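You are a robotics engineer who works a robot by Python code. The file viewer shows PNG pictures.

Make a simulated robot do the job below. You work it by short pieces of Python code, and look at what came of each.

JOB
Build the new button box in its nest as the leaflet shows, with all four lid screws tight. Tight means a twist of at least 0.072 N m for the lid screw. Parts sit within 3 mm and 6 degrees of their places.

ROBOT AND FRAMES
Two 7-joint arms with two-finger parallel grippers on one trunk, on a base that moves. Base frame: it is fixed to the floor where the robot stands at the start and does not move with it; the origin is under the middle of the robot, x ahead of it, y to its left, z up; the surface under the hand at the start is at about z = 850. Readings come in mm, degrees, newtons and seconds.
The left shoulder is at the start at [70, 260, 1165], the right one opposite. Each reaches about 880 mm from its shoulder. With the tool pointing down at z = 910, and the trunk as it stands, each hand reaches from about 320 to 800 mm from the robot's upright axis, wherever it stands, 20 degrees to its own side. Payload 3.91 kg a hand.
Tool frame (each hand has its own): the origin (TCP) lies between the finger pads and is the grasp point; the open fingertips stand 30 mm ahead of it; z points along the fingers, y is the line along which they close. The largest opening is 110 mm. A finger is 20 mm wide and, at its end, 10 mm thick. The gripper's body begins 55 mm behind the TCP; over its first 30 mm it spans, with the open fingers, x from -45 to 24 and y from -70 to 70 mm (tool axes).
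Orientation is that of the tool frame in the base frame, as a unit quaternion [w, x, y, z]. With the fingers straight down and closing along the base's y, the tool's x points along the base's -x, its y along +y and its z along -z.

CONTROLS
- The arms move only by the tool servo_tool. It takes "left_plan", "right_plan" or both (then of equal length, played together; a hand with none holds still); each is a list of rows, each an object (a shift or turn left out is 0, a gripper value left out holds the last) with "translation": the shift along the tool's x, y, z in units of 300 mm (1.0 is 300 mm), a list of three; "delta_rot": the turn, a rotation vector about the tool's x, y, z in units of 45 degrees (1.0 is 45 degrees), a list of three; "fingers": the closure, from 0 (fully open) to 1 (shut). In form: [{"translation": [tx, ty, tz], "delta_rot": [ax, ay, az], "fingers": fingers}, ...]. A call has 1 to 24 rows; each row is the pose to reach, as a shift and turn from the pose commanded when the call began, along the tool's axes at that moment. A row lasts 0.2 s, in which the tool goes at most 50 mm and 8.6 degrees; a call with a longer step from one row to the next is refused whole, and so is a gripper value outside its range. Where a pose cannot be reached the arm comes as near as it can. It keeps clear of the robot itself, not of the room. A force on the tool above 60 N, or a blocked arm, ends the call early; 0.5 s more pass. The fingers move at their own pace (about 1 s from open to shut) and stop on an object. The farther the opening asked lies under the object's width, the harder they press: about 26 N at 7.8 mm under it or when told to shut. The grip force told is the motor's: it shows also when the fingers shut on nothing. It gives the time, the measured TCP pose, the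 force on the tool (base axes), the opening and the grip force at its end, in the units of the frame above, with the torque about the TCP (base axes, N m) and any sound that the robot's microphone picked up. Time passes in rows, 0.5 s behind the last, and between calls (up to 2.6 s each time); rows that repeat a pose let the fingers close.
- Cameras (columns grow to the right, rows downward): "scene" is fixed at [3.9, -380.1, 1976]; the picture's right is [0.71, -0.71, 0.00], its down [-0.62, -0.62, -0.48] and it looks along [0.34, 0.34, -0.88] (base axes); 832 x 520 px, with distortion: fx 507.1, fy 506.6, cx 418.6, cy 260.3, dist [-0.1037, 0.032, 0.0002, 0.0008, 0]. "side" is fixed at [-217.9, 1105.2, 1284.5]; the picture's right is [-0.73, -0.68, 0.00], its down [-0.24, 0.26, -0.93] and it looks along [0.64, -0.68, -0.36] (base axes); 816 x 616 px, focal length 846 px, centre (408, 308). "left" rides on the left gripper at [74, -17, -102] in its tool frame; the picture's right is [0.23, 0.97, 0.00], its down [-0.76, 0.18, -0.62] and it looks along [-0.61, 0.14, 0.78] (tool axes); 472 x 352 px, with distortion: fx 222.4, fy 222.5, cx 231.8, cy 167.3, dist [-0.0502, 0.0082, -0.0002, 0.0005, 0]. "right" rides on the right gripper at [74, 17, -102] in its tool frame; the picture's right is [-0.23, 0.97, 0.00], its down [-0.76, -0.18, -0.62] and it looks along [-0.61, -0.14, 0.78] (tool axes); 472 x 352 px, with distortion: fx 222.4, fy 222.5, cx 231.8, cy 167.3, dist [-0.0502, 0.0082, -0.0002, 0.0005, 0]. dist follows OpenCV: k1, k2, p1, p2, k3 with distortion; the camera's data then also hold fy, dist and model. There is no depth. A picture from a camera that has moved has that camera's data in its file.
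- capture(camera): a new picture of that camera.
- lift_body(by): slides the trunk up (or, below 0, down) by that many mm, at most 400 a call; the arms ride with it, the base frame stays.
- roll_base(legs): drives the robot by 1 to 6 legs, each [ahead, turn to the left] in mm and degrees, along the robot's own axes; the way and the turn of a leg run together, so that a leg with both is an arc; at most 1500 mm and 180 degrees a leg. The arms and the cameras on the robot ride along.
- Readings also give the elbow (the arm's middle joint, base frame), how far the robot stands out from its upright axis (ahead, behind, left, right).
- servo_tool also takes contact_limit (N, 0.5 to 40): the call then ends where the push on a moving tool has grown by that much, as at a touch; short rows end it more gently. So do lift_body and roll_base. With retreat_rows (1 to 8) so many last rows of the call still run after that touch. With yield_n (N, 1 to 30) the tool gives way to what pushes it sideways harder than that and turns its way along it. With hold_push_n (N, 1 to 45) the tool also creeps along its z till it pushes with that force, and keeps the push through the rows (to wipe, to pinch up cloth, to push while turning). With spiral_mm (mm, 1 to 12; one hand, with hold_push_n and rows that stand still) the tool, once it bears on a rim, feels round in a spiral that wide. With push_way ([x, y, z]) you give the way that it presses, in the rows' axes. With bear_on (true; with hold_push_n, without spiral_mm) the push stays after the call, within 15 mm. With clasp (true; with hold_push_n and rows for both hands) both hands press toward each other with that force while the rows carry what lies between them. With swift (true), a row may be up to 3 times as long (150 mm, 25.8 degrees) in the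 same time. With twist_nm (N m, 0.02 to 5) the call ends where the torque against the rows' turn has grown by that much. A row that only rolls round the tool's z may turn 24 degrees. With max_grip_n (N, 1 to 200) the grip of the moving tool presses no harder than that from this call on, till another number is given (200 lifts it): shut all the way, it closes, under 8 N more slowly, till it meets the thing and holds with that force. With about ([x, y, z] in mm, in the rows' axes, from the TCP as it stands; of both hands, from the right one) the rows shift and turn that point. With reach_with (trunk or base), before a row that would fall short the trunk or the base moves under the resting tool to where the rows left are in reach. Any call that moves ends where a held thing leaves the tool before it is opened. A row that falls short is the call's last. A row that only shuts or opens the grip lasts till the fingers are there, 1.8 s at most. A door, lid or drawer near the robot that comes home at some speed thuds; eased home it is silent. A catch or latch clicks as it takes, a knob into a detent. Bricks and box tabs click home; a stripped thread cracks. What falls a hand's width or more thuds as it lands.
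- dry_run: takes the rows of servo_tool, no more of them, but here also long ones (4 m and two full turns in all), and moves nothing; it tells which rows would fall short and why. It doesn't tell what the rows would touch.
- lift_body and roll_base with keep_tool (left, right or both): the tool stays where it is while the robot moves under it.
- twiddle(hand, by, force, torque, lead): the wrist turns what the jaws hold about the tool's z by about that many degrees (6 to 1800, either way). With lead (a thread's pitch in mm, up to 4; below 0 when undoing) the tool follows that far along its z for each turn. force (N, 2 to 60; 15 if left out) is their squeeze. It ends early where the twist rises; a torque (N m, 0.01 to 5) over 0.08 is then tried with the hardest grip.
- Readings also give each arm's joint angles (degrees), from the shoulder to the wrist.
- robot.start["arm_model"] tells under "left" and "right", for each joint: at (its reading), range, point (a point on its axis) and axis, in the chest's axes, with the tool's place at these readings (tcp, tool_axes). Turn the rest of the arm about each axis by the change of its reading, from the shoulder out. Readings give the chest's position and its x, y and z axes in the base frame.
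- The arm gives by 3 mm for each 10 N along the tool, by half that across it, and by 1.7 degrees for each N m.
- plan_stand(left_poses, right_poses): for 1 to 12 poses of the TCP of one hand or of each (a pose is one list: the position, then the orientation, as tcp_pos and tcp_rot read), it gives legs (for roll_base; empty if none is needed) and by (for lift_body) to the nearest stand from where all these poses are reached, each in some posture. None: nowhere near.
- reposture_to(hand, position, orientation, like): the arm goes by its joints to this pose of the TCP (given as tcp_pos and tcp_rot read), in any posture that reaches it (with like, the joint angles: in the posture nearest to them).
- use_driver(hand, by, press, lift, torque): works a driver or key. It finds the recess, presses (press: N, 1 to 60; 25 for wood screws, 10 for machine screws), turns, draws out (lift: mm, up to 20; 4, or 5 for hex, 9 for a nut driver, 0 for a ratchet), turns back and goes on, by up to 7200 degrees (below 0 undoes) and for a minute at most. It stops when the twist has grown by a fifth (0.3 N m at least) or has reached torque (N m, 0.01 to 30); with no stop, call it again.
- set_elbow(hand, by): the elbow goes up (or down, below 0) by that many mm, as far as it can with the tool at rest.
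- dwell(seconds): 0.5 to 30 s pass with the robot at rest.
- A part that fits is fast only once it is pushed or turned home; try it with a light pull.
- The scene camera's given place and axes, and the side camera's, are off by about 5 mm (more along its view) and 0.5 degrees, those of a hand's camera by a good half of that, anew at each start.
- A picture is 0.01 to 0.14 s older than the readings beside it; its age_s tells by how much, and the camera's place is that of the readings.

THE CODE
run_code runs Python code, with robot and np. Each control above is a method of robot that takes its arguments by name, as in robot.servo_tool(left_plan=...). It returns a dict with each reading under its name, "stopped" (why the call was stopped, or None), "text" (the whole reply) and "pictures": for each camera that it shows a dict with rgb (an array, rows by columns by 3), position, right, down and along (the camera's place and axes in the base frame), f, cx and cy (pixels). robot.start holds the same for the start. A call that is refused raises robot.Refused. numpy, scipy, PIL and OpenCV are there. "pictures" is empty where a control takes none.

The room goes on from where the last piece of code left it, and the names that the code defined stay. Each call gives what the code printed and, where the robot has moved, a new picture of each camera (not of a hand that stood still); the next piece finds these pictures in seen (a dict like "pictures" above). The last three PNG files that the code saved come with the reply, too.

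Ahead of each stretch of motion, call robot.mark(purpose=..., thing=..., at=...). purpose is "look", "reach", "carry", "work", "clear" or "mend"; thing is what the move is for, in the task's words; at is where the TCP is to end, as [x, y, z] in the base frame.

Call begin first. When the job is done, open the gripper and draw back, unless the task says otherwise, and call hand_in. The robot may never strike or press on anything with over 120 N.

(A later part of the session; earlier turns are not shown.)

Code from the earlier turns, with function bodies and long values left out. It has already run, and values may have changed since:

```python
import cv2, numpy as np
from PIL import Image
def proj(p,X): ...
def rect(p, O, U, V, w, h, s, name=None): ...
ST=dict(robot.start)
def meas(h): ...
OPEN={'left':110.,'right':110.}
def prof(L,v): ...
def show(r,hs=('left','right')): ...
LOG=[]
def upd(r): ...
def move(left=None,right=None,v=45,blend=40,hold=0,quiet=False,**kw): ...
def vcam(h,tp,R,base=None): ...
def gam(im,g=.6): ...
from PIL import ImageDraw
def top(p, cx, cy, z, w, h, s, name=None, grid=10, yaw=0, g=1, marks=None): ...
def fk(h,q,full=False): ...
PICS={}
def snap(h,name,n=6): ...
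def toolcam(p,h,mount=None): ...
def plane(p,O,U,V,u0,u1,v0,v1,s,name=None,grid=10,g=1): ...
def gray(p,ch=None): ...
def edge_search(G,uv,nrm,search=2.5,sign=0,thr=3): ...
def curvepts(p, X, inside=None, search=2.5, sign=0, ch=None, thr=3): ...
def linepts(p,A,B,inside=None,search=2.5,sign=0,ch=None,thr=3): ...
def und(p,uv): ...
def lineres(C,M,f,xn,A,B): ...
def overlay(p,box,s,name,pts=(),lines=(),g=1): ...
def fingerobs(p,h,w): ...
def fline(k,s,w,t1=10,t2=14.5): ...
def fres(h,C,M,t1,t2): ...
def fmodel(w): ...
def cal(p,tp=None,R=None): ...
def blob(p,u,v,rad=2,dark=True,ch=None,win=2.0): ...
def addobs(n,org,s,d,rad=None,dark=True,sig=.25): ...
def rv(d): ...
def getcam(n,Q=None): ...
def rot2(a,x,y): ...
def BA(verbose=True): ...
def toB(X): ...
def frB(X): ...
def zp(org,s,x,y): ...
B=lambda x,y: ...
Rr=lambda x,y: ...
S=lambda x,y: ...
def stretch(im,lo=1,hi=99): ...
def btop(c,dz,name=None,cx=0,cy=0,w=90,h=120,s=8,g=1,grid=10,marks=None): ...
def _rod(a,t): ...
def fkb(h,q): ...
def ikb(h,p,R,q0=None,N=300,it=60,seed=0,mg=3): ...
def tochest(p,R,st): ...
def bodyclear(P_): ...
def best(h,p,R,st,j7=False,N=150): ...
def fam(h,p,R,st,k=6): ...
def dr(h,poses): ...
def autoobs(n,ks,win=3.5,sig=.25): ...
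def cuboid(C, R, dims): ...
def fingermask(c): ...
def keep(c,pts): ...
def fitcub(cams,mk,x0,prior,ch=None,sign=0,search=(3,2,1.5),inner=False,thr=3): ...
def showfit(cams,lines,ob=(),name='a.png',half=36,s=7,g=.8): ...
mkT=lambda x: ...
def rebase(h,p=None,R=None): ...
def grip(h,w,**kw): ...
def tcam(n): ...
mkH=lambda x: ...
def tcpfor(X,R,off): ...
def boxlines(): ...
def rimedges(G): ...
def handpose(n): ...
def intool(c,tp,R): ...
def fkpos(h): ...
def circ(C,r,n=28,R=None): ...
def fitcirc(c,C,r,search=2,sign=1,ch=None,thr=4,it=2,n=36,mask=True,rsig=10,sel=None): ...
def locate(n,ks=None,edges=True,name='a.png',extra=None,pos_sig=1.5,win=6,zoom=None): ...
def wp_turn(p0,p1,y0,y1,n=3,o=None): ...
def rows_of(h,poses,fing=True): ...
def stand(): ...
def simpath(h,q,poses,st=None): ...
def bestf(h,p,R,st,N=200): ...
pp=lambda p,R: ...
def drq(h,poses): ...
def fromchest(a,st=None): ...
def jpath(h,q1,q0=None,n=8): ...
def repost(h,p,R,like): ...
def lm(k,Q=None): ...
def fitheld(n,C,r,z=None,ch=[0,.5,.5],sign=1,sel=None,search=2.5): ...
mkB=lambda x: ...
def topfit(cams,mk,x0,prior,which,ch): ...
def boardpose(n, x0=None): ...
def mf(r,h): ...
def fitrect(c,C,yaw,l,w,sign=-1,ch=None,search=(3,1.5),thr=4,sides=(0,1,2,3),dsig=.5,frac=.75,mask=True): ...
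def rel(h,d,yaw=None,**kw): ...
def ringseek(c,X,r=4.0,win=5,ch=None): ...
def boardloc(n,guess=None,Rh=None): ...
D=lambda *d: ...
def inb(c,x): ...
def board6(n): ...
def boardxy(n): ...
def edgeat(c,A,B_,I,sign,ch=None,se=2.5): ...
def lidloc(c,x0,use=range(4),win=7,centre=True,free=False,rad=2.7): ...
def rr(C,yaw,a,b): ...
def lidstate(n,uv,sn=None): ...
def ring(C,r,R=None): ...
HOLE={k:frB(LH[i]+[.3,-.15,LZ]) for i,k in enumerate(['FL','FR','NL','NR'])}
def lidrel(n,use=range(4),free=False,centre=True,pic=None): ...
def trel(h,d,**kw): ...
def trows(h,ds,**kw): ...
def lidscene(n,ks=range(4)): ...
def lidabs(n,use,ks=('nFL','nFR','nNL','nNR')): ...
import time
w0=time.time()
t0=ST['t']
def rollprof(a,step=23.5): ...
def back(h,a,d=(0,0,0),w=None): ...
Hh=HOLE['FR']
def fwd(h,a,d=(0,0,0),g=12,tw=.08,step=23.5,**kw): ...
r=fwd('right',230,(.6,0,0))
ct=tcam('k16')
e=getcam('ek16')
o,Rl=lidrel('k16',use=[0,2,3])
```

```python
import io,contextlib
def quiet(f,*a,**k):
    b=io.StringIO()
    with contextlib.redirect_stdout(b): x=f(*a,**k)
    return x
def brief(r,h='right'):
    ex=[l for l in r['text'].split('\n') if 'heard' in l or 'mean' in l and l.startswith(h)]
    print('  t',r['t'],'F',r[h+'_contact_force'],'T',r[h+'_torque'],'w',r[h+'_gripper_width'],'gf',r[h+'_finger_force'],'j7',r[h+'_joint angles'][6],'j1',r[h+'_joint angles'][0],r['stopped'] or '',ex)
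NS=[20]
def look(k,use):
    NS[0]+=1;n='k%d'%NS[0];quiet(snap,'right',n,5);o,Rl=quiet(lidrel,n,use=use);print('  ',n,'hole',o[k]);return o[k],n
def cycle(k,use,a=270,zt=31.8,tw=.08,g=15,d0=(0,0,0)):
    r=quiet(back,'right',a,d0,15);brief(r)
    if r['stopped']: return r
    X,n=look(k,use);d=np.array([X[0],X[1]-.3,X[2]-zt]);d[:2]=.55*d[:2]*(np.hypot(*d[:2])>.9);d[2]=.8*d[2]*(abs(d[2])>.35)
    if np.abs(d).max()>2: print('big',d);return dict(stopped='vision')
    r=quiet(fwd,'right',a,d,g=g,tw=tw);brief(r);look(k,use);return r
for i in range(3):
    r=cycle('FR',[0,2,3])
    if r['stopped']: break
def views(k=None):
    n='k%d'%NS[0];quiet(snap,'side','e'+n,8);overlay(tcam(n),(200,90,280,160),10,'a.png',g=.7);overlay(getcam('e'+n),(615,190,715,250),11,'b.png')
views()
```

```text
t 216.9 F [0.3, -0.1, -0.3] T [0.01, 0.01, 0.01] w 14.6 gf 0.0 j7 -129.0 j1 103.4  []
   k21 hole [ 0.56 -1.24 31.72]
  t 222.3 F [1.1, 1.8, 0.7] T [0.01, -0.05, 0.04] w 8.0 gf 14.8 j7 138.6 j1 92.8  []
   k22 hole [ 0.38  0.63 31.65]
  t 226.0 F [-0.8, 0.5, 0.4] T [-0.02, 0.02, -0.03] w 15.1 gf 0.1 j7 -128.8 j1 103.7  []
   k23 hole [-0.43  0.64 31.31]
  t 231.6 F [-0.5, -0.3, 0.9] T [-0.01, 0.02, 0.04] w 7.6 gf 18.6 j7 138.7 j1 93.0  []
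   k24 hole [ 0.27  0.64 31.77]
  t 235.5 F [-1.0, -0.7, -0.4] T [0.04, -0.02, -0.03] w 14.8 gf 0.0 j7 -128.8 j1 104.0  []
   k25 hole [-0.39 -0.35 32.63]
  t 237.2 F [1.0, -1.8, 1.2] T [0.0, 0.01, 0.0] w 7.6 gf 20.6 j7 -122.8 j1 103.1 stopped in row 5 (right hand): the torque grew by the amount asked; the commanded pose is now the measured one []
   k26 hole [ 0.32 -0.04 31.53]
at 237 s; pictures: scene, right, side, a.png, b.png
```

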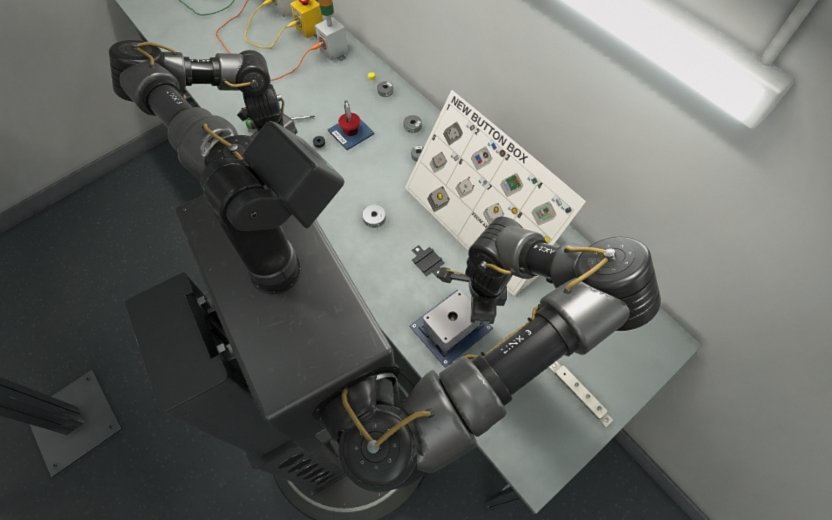

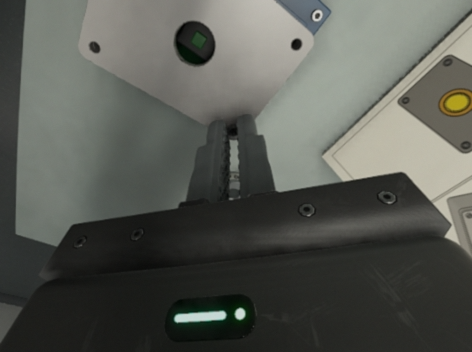

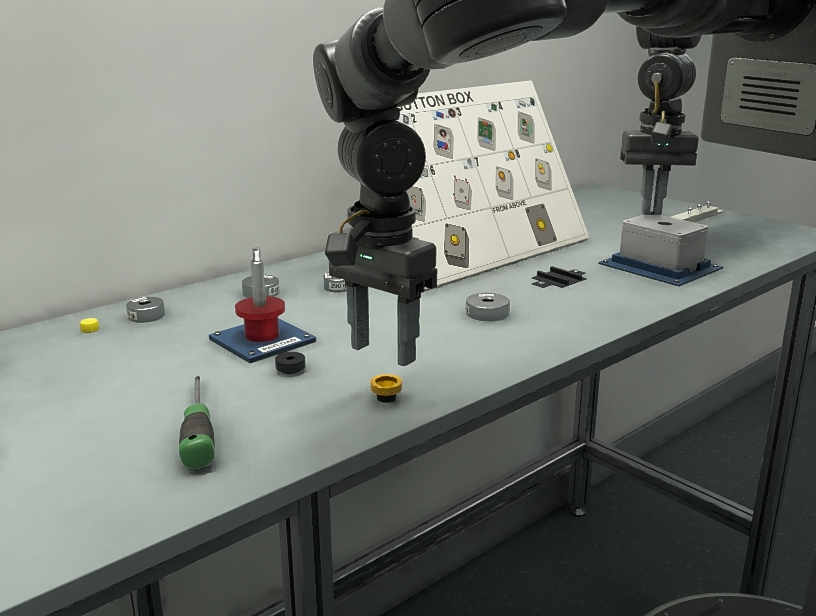

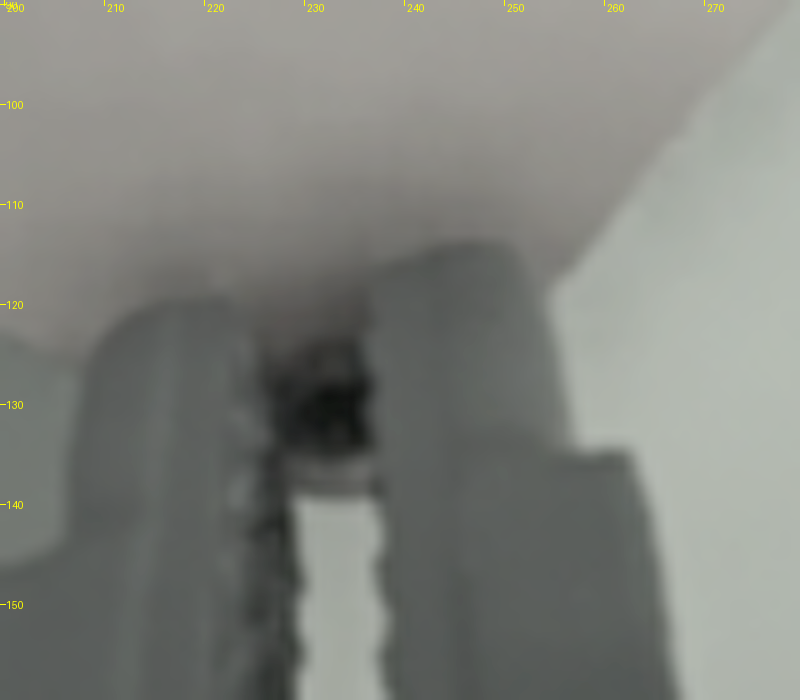

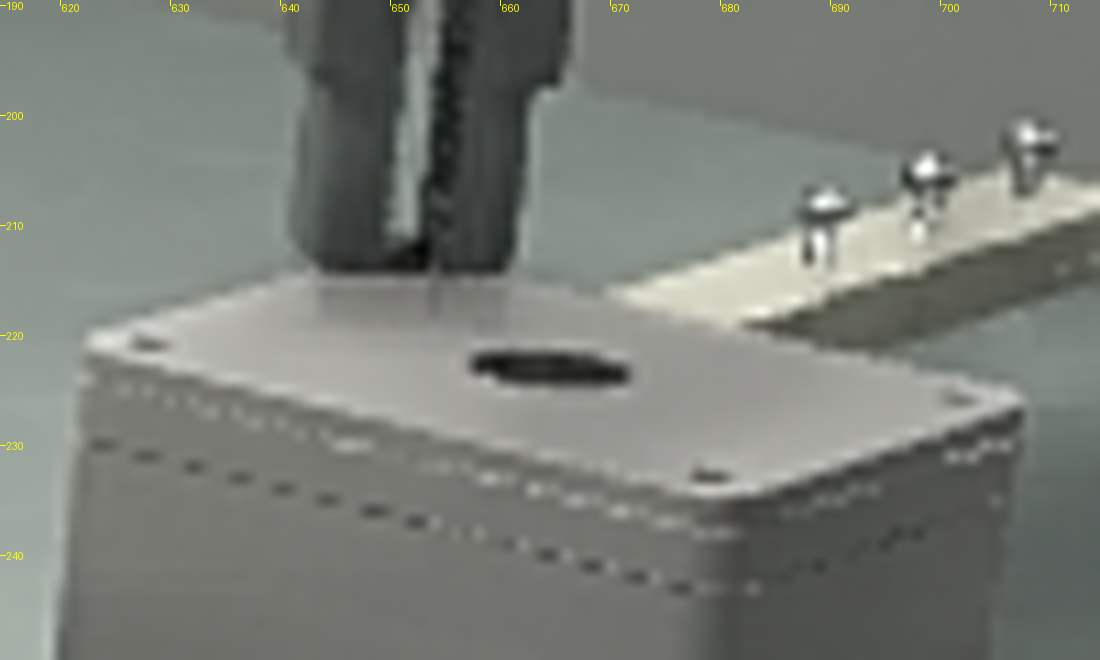

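```python
def turn(h,a,step,tw,**kw):
    n=int(np.ceil(abs(a)/step))+1;w=np.ones(n);w[0]=.35
    if n>2:w[1]=.7
    xs=np.cumsum(w)/w.sum()*a;j0=ST[h+'_joint angles'][6]
    k=dict(kw)
    if tw: k['twist_nm']=tw
    r=quiet(trows,h,[(0,0,0,x) for x in xs],**k);brief(r,h);print('   turned',round(r[h+'_joint angles'][6]-j0,1));return r
r=turn('right',250,12,.08);look('FR',[0,2,3]);views()
```

```text
t 244.3 F [0.9, 1.3, -0.4] T [-0.01, -0.04, 0.02] w 7.6 gf 15.4 j7 125.2 j1 93.0  []
   turned 248.0
   k27 hole [-0.2   0.76 31.36]
at 244 s; pictures: scene, right, side, a.png, b.png
```

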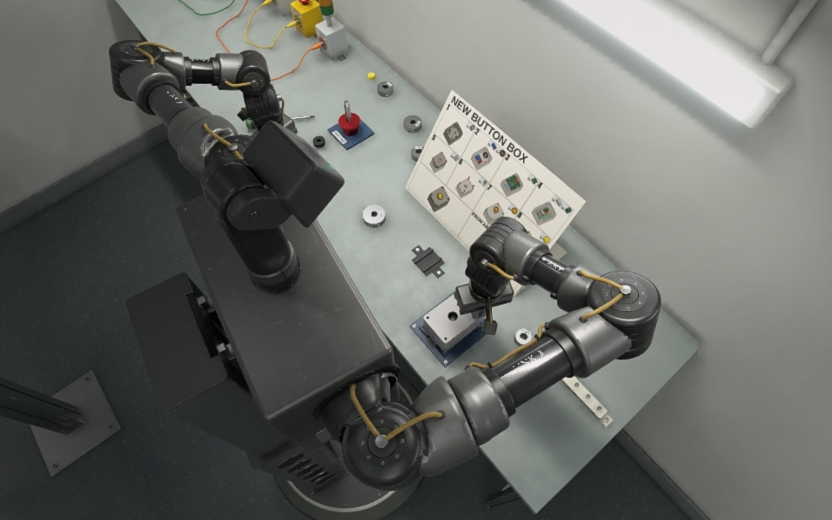

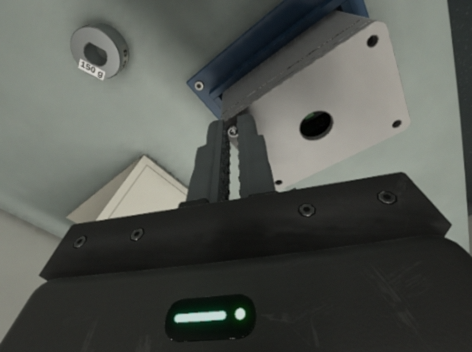

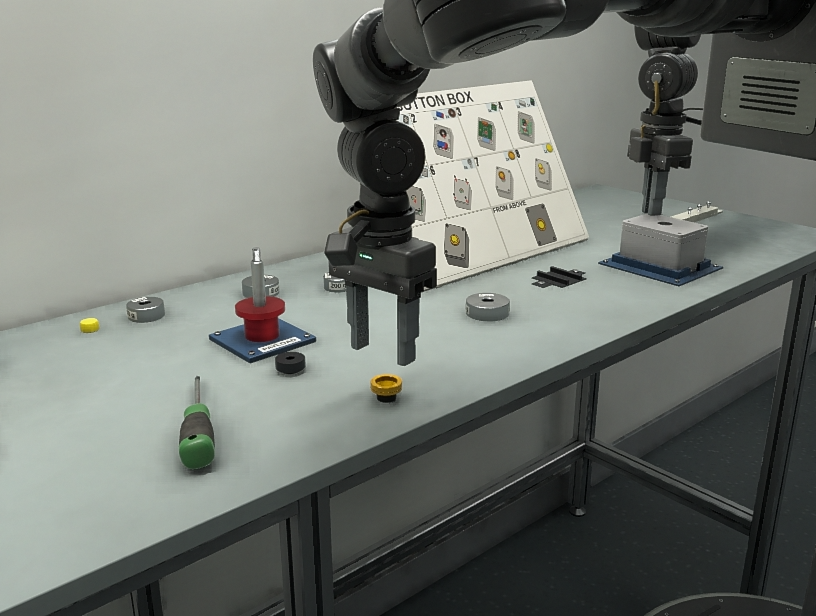

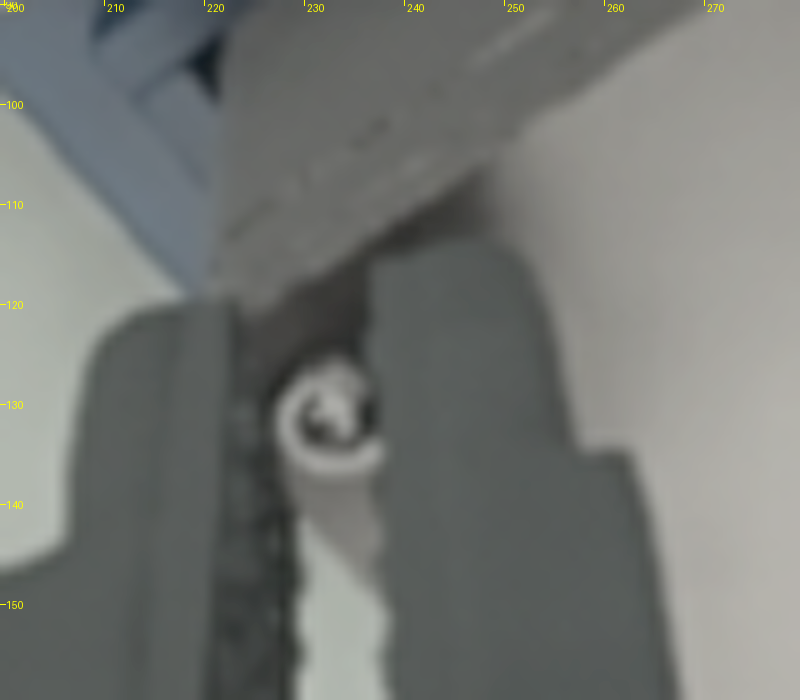

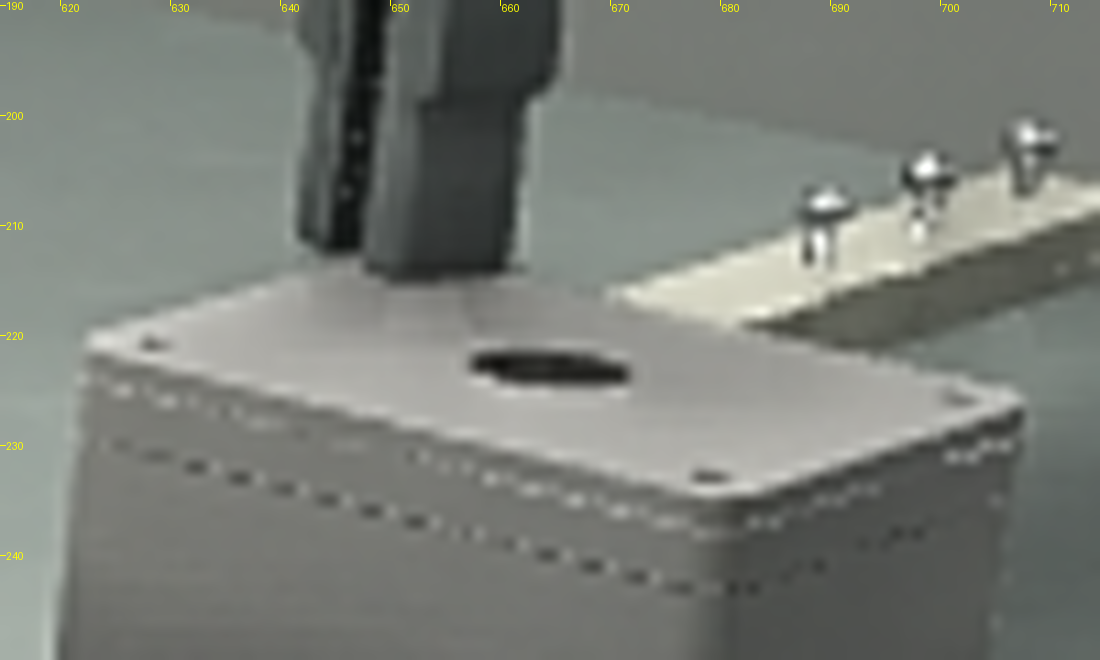

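```python
r=quiet(back,'right',230,(0,0,0),15);brief(r);X,n=look('FR',[0,2,3])
quiet(snap,'side','e'+n,16);e=getcam('e'+n)
a=overlay(e,(635,200,665,222),24,None,lines=[ring(Hh+[.8,0,0],4),ring(Hh+[.8,0,3.1],3)]);b=overlay(e,(635,200,665,222),24,None);Image.fromarray(np.hstack([a,b])).save('b.png')
overlay(tcam(n),(210,105,260,150),16,'a.png',g=.6,lines=[ring(X,3)]);0
```

```text
t 247.6 F [-0.4, -0.2, -0.6] T [-0.02, -0.03, -0.05] w 14.7 gf 0.0 j7 -103.2 j1 102.2  []
   k28 hole [ 0.   -0.51 31.02]
at 248 s; pictures: scene, right, side, b.png, a.png
```

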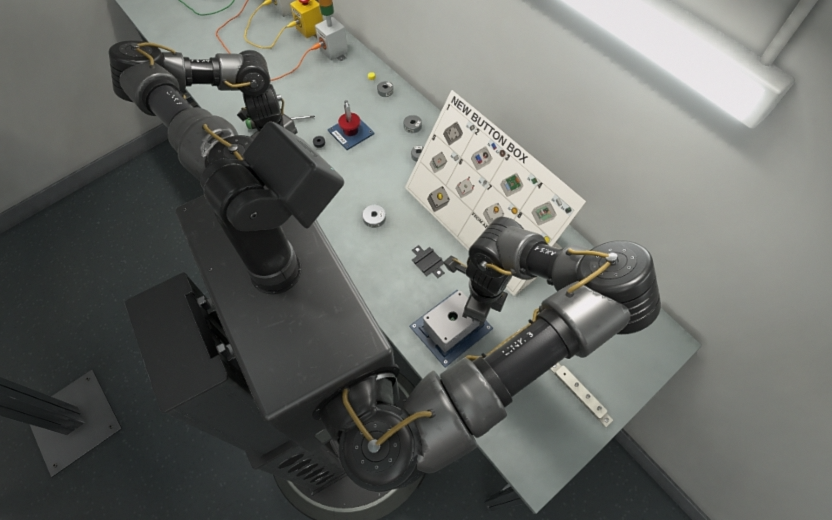

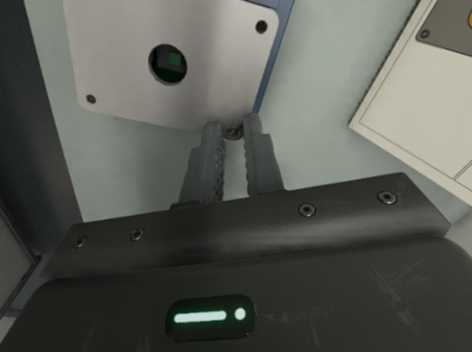

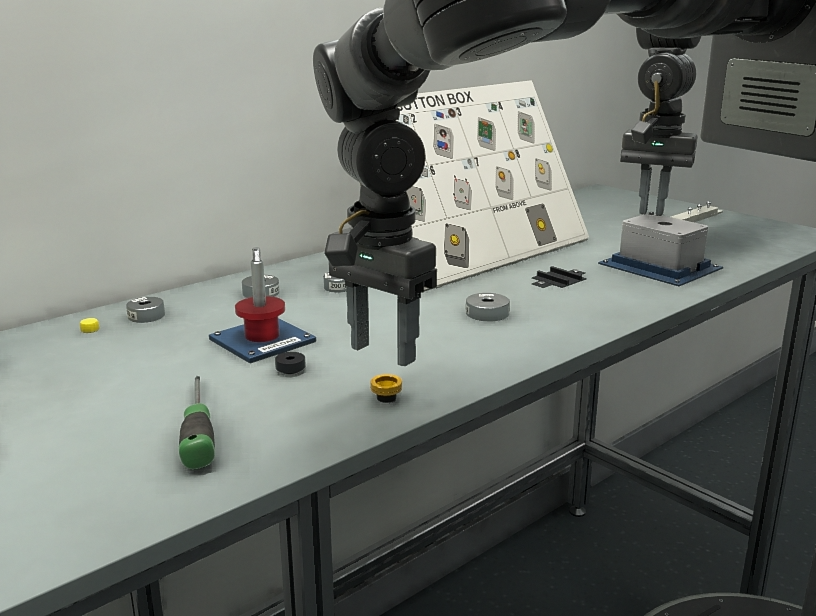

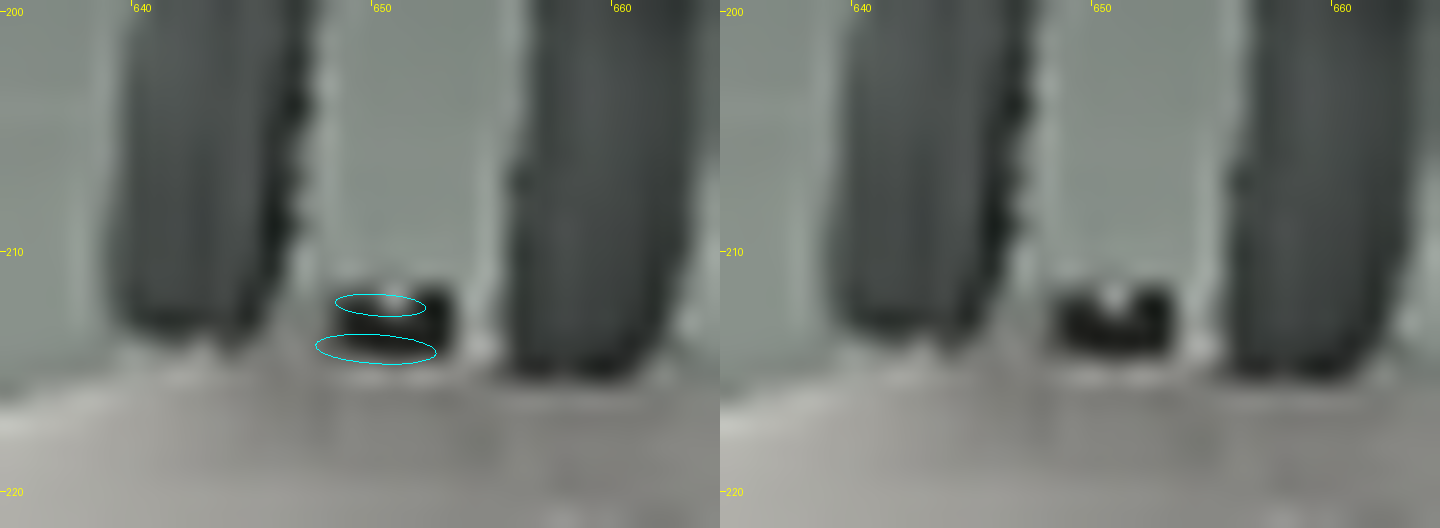

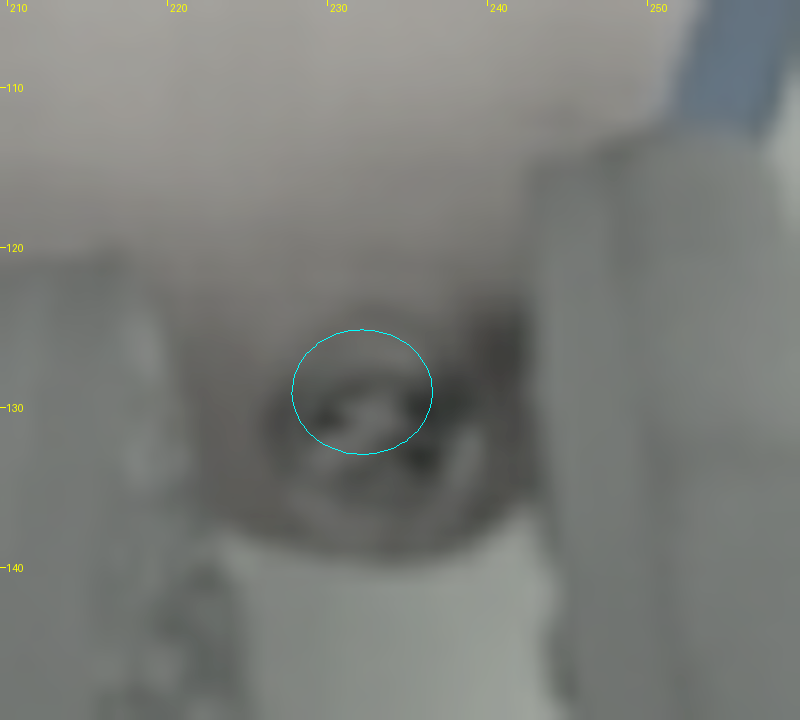

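```python
def fwd2(h,a,d=(0,0,0),g=200,tw=.08,step=14):
    rows=[]
    if np.linalg.norm(d)>0: rows.append((*d,0,OPEN[h]))
    rows.append((*d,0,0));n=int(np.ceil(a/step+1.4));w=np.ones(n);w[:3]=[.25,.55,.8][:n];rows+=[(*d,x,0) for x in np.cumsum(w)/w.sum()*a]
    j0=ST[h+'_joint angles'][6];r=quiet(trows,h,rows,max_grip_n=g,twist_nm=tw);brief(r,h);print('   turned',round(r[h+'_joint angles'][6]-j0,1));return r
r=fwd2('right',240,(0,0,-.6));look('FR',[0,2,3]);views()
```

```text
t 249.5 F [0.7, 0.4, -0.3] T [0.02, 0.0, -0.03] w 7.5 gf 26.6 j7 -86.5 j1 101.7 stopped in row 6 (right hand): the torque grew by the amount asked; the commanded pose is now the measured one []
   turned 16.7
   k29 hole [ 0.22 -0.42 32.05]
at 249 s; pictures: scene, right, side, a.png, b.png
```

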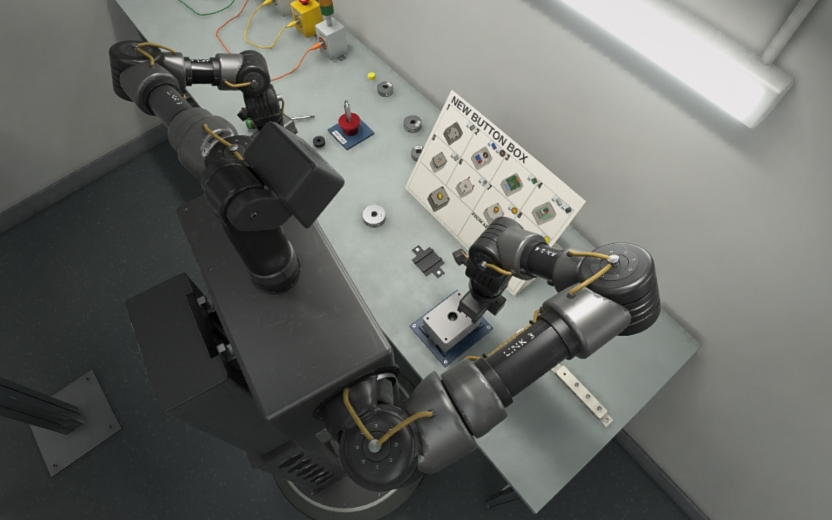

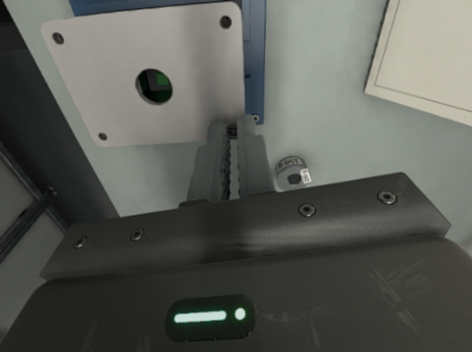

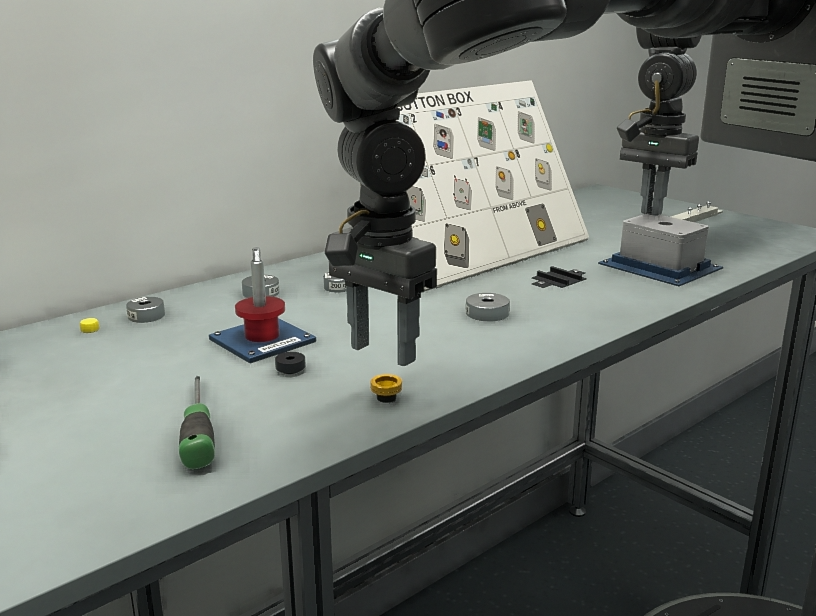

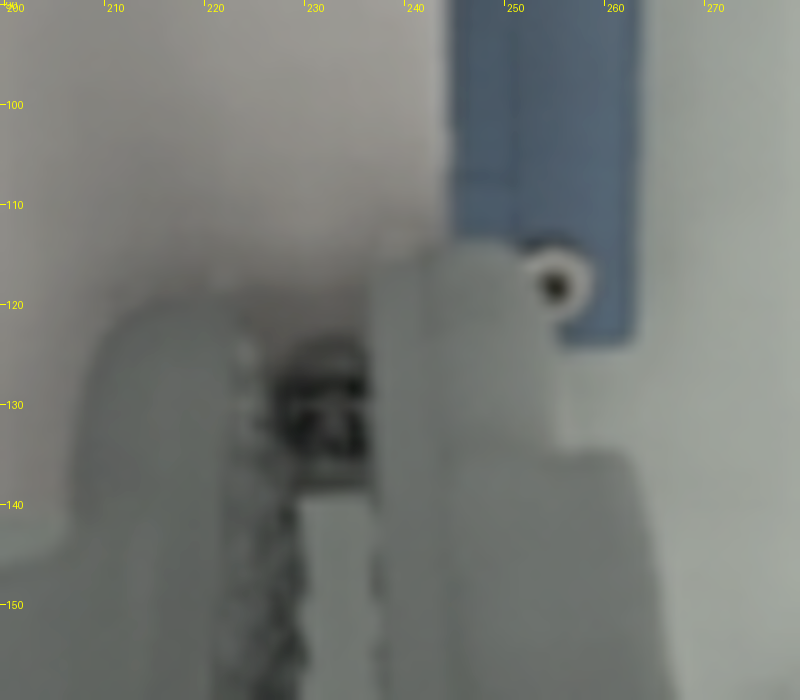

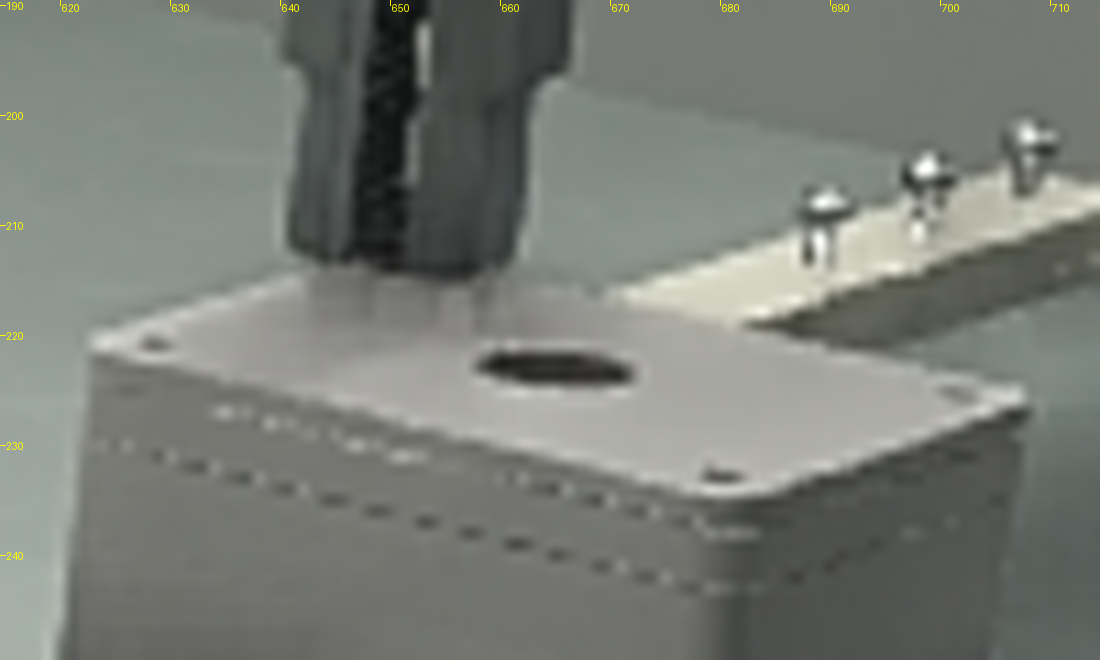

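```python
Z=np.array([(l['right_joint angles'][6],l['right_torque'][2]) for l in LOG if 'right_torque' in l and l['right_finger_force']<1]);print(len(Z),np.polyfit(Z[:,0],Z[:,1],1),Z[:,1].std())
def twid(by,torque=.11,force=20,lead=.7,h='right'):
    t0=ST['t'];r=upd(robot.twiddle(hand=h,by=by,force=force,torque=torque,lead=lead));rebase(h);OPEN[h]=r[h+'_gripper_width'];brief(r,h);print([l for l in r['text'].split('\n') if 'rolled' in l or 'strokes' in l],round(r['t']-t0,1));return r
r=twid(360);look('FR',[0,2,3]);views()
```

```text
64 [0. 0.] 0.021013737136394848
  t 271.0 F [0.0, -0.3, 0.2] T [0.0, 0.02, 0.01] w 14.8 gf 0.1 j7 -89.5 j1 89.3  ['right_mean force: [0.37, -0.29, 0.1]']
['fingers rolled: 360.0', 'strokes: 4'] 21.5
   k30 hole [ 0.22 -0.51 31.47]
at 271 s; pictures: scene, right, side, a.png, b.png
```

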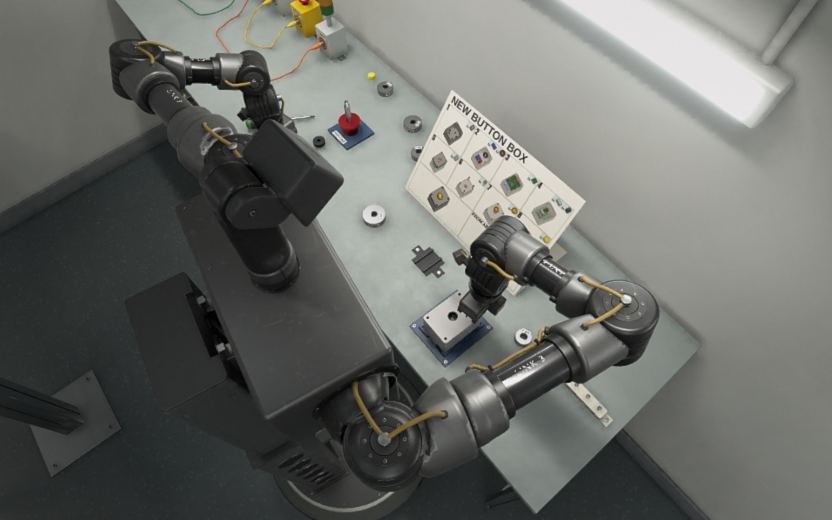

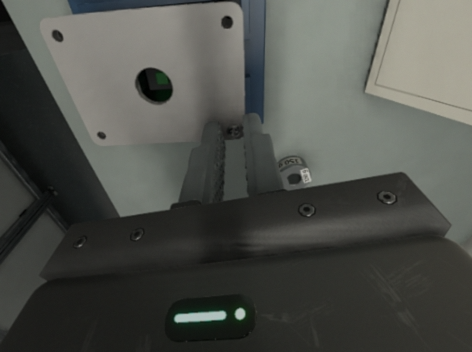

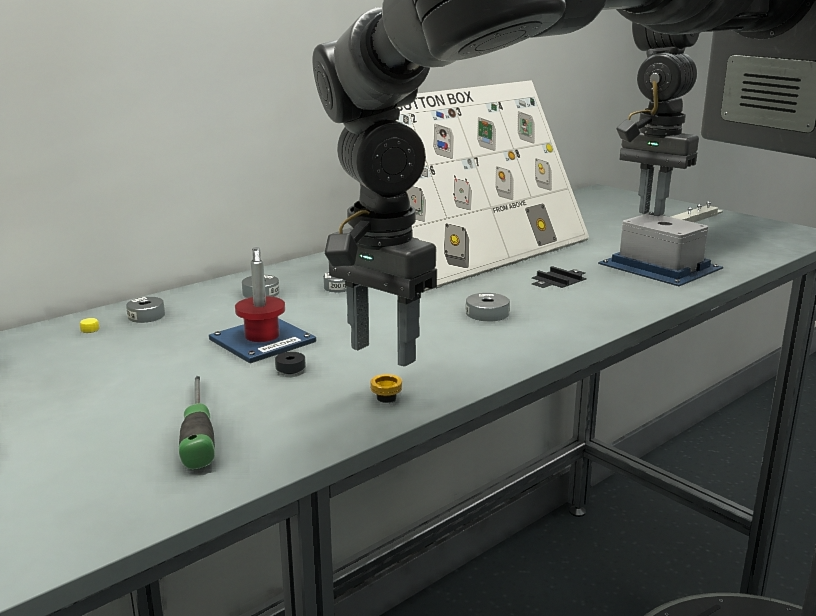

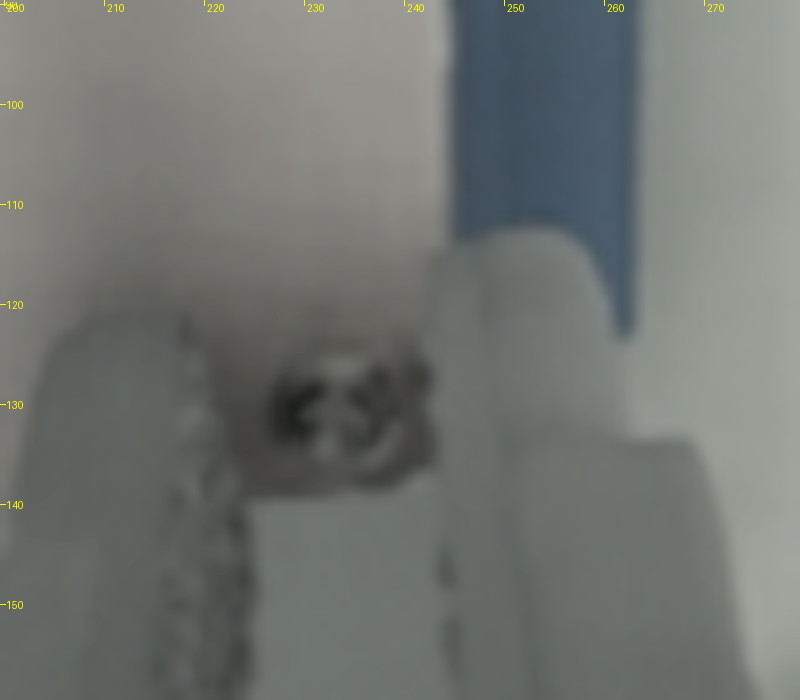

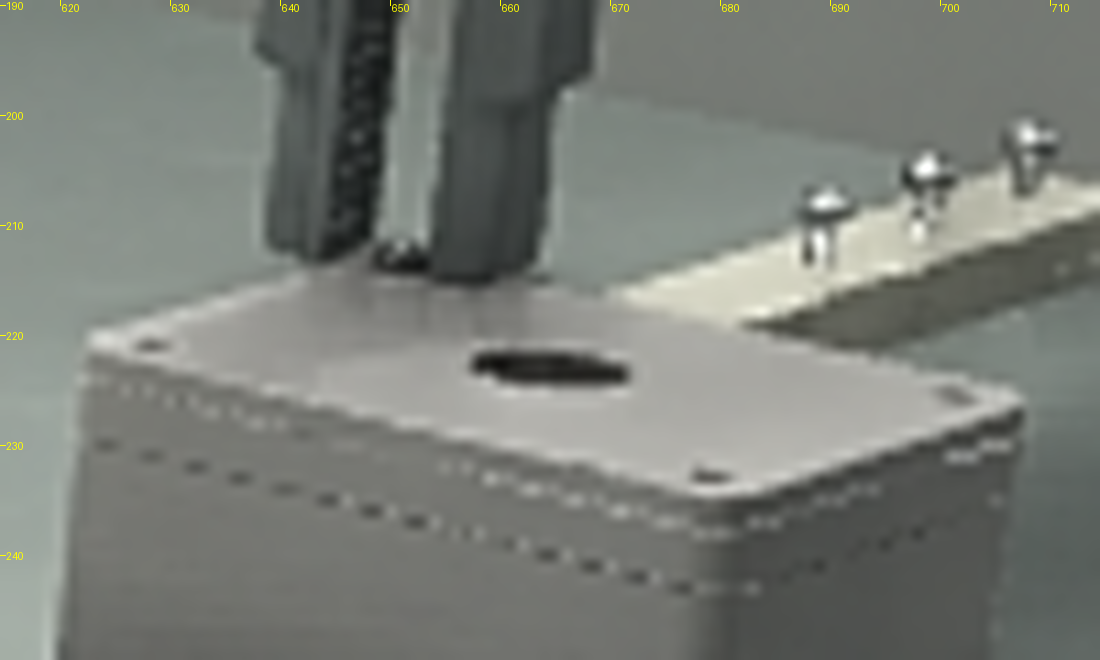

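```python
quiet(snap,'right','k30',40);quiet(snap,'side','ek30',20)
def headimg(n,X=None,z=28.5,s=24,w=12,sharp=1.2):
    ct=dict(tcam(n));G=ct['rgb'].astype(np.float32);G=G+sharp*(G-cv2.GaussianBlur(G,(0,0),1.2));ct['rgb']=np.clip(G,0,255).astype(np.uint8)
    X=np.array([0,0,z]) if X is None else np.array([X[0],X[1],z])
    im=rect(ct,X+[w/2,-w/2,0],np.array([0,1.,0]),np.array([-1.,0,0]),w,w,s).astype(float);lo,hi=np.percentile(im,[.5,99.5]);I=Image.fromarray(np.clip((im-lo)/(hi-lo)*255,0,255).astype(np.uint8));ImageDraw.Draw(I).text((3,3),n+' j7 %d'%PICS[n]['J'][6],fill=(255,0,0));return np.array(I)
ns=['k14','k15','k16','k21','k22','k23','k24','k25','k26','k27','k28','k29','k30','k12','k11']
ims=[headimg(n) for n in ns];Image.fromarray(np.vstack([np.hstack(ims[i:i+5]) for i in(0,5,10)])).save('a.png')
ims=[overlay(getcam(n),(641,205,661,220),18,None) for n in('ek11','ek12','ek14','ek15','ek28','ek30')];Image.fromarray(np.vstack([np.hstack(ims[:3]),np.hstack(ims[3:])])).save('b.png')
```

```text
at 271 s; pictures: a.png, b.png
```

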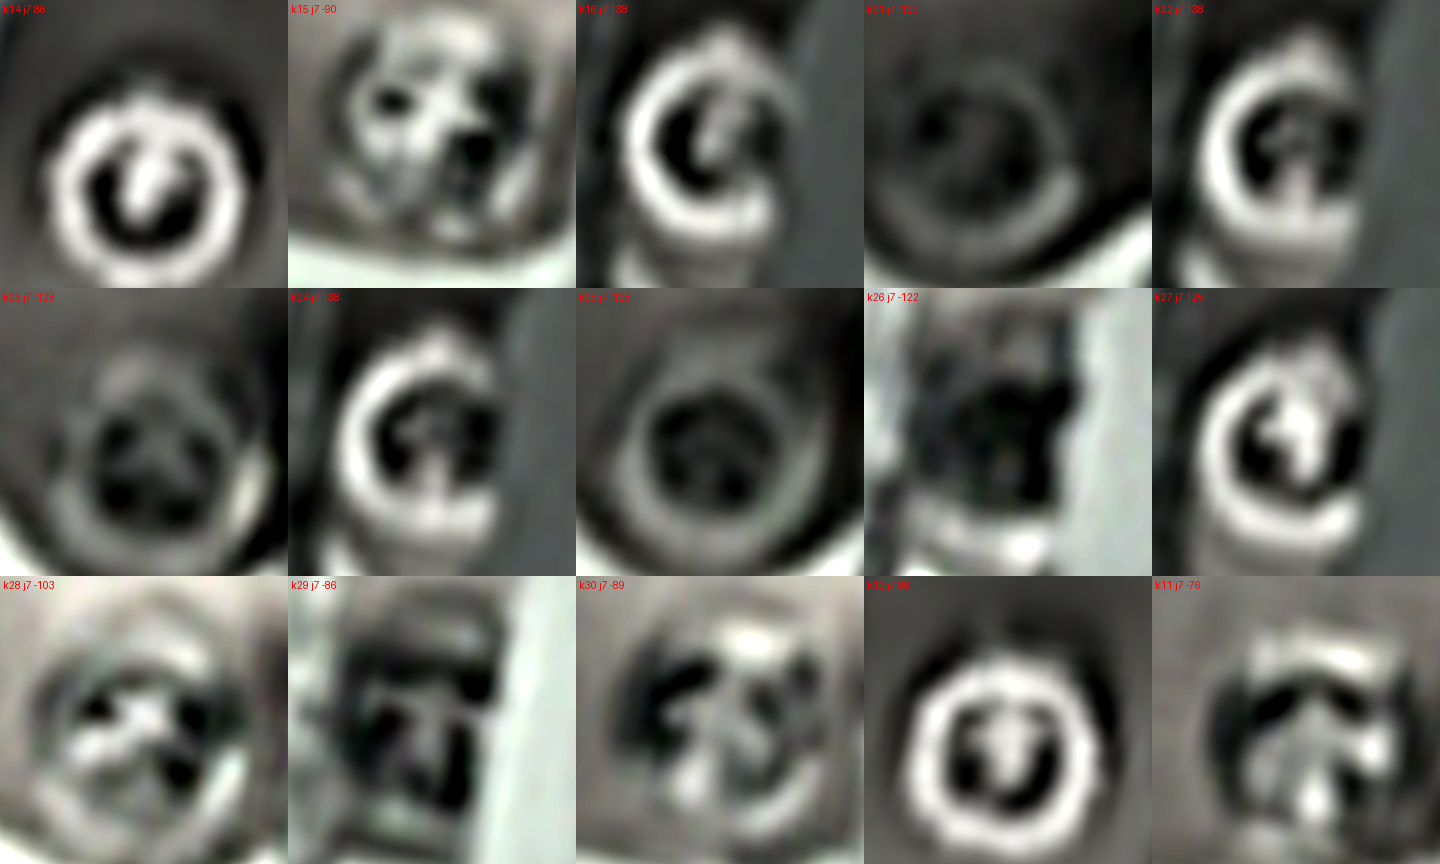

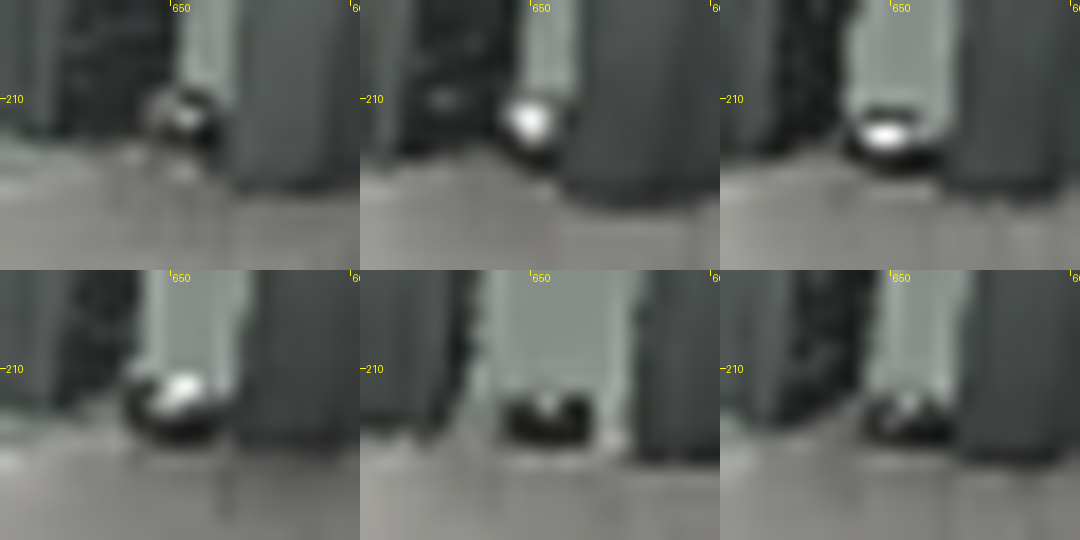

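```python
r=fwd2('right',185,(0,0,-.35),tw=.12);X,n=look('FR',[0,2,3]);quiet(snap,'right',n,20);ns=[n]
if not r['stopped']:
    r=turn('right',45,9,.12);X,n=look('FR',[0,2,3]);quiet(snap,'right',n,20);ns.append(n)
views();Image.fromarray(np.hstack([headimg(n,s=36) for n in ns+['k27']])).save('c.png')
```

```text
t 277.0 F [0.5, -0.6, 0.3] T [-0.01, 0.01, 0.08] w 7.4 gf 25.9 j7 96.5 j1 94.0  []
   turned 186.0
   k31 hole [-1.15  0.57 31.36]
  t 278.6 F [1.0, 0.4, -0.2] T [0.04, 0.0, -0.02] w 7.4 gf 25.4 j7 141.9 j1 94.4  []
   turned 45.4
   k32 hole [-0.81  0.58 31.6 ]
at 279 s; pictures: scene, right, side, a.png, b.png, c.png
```

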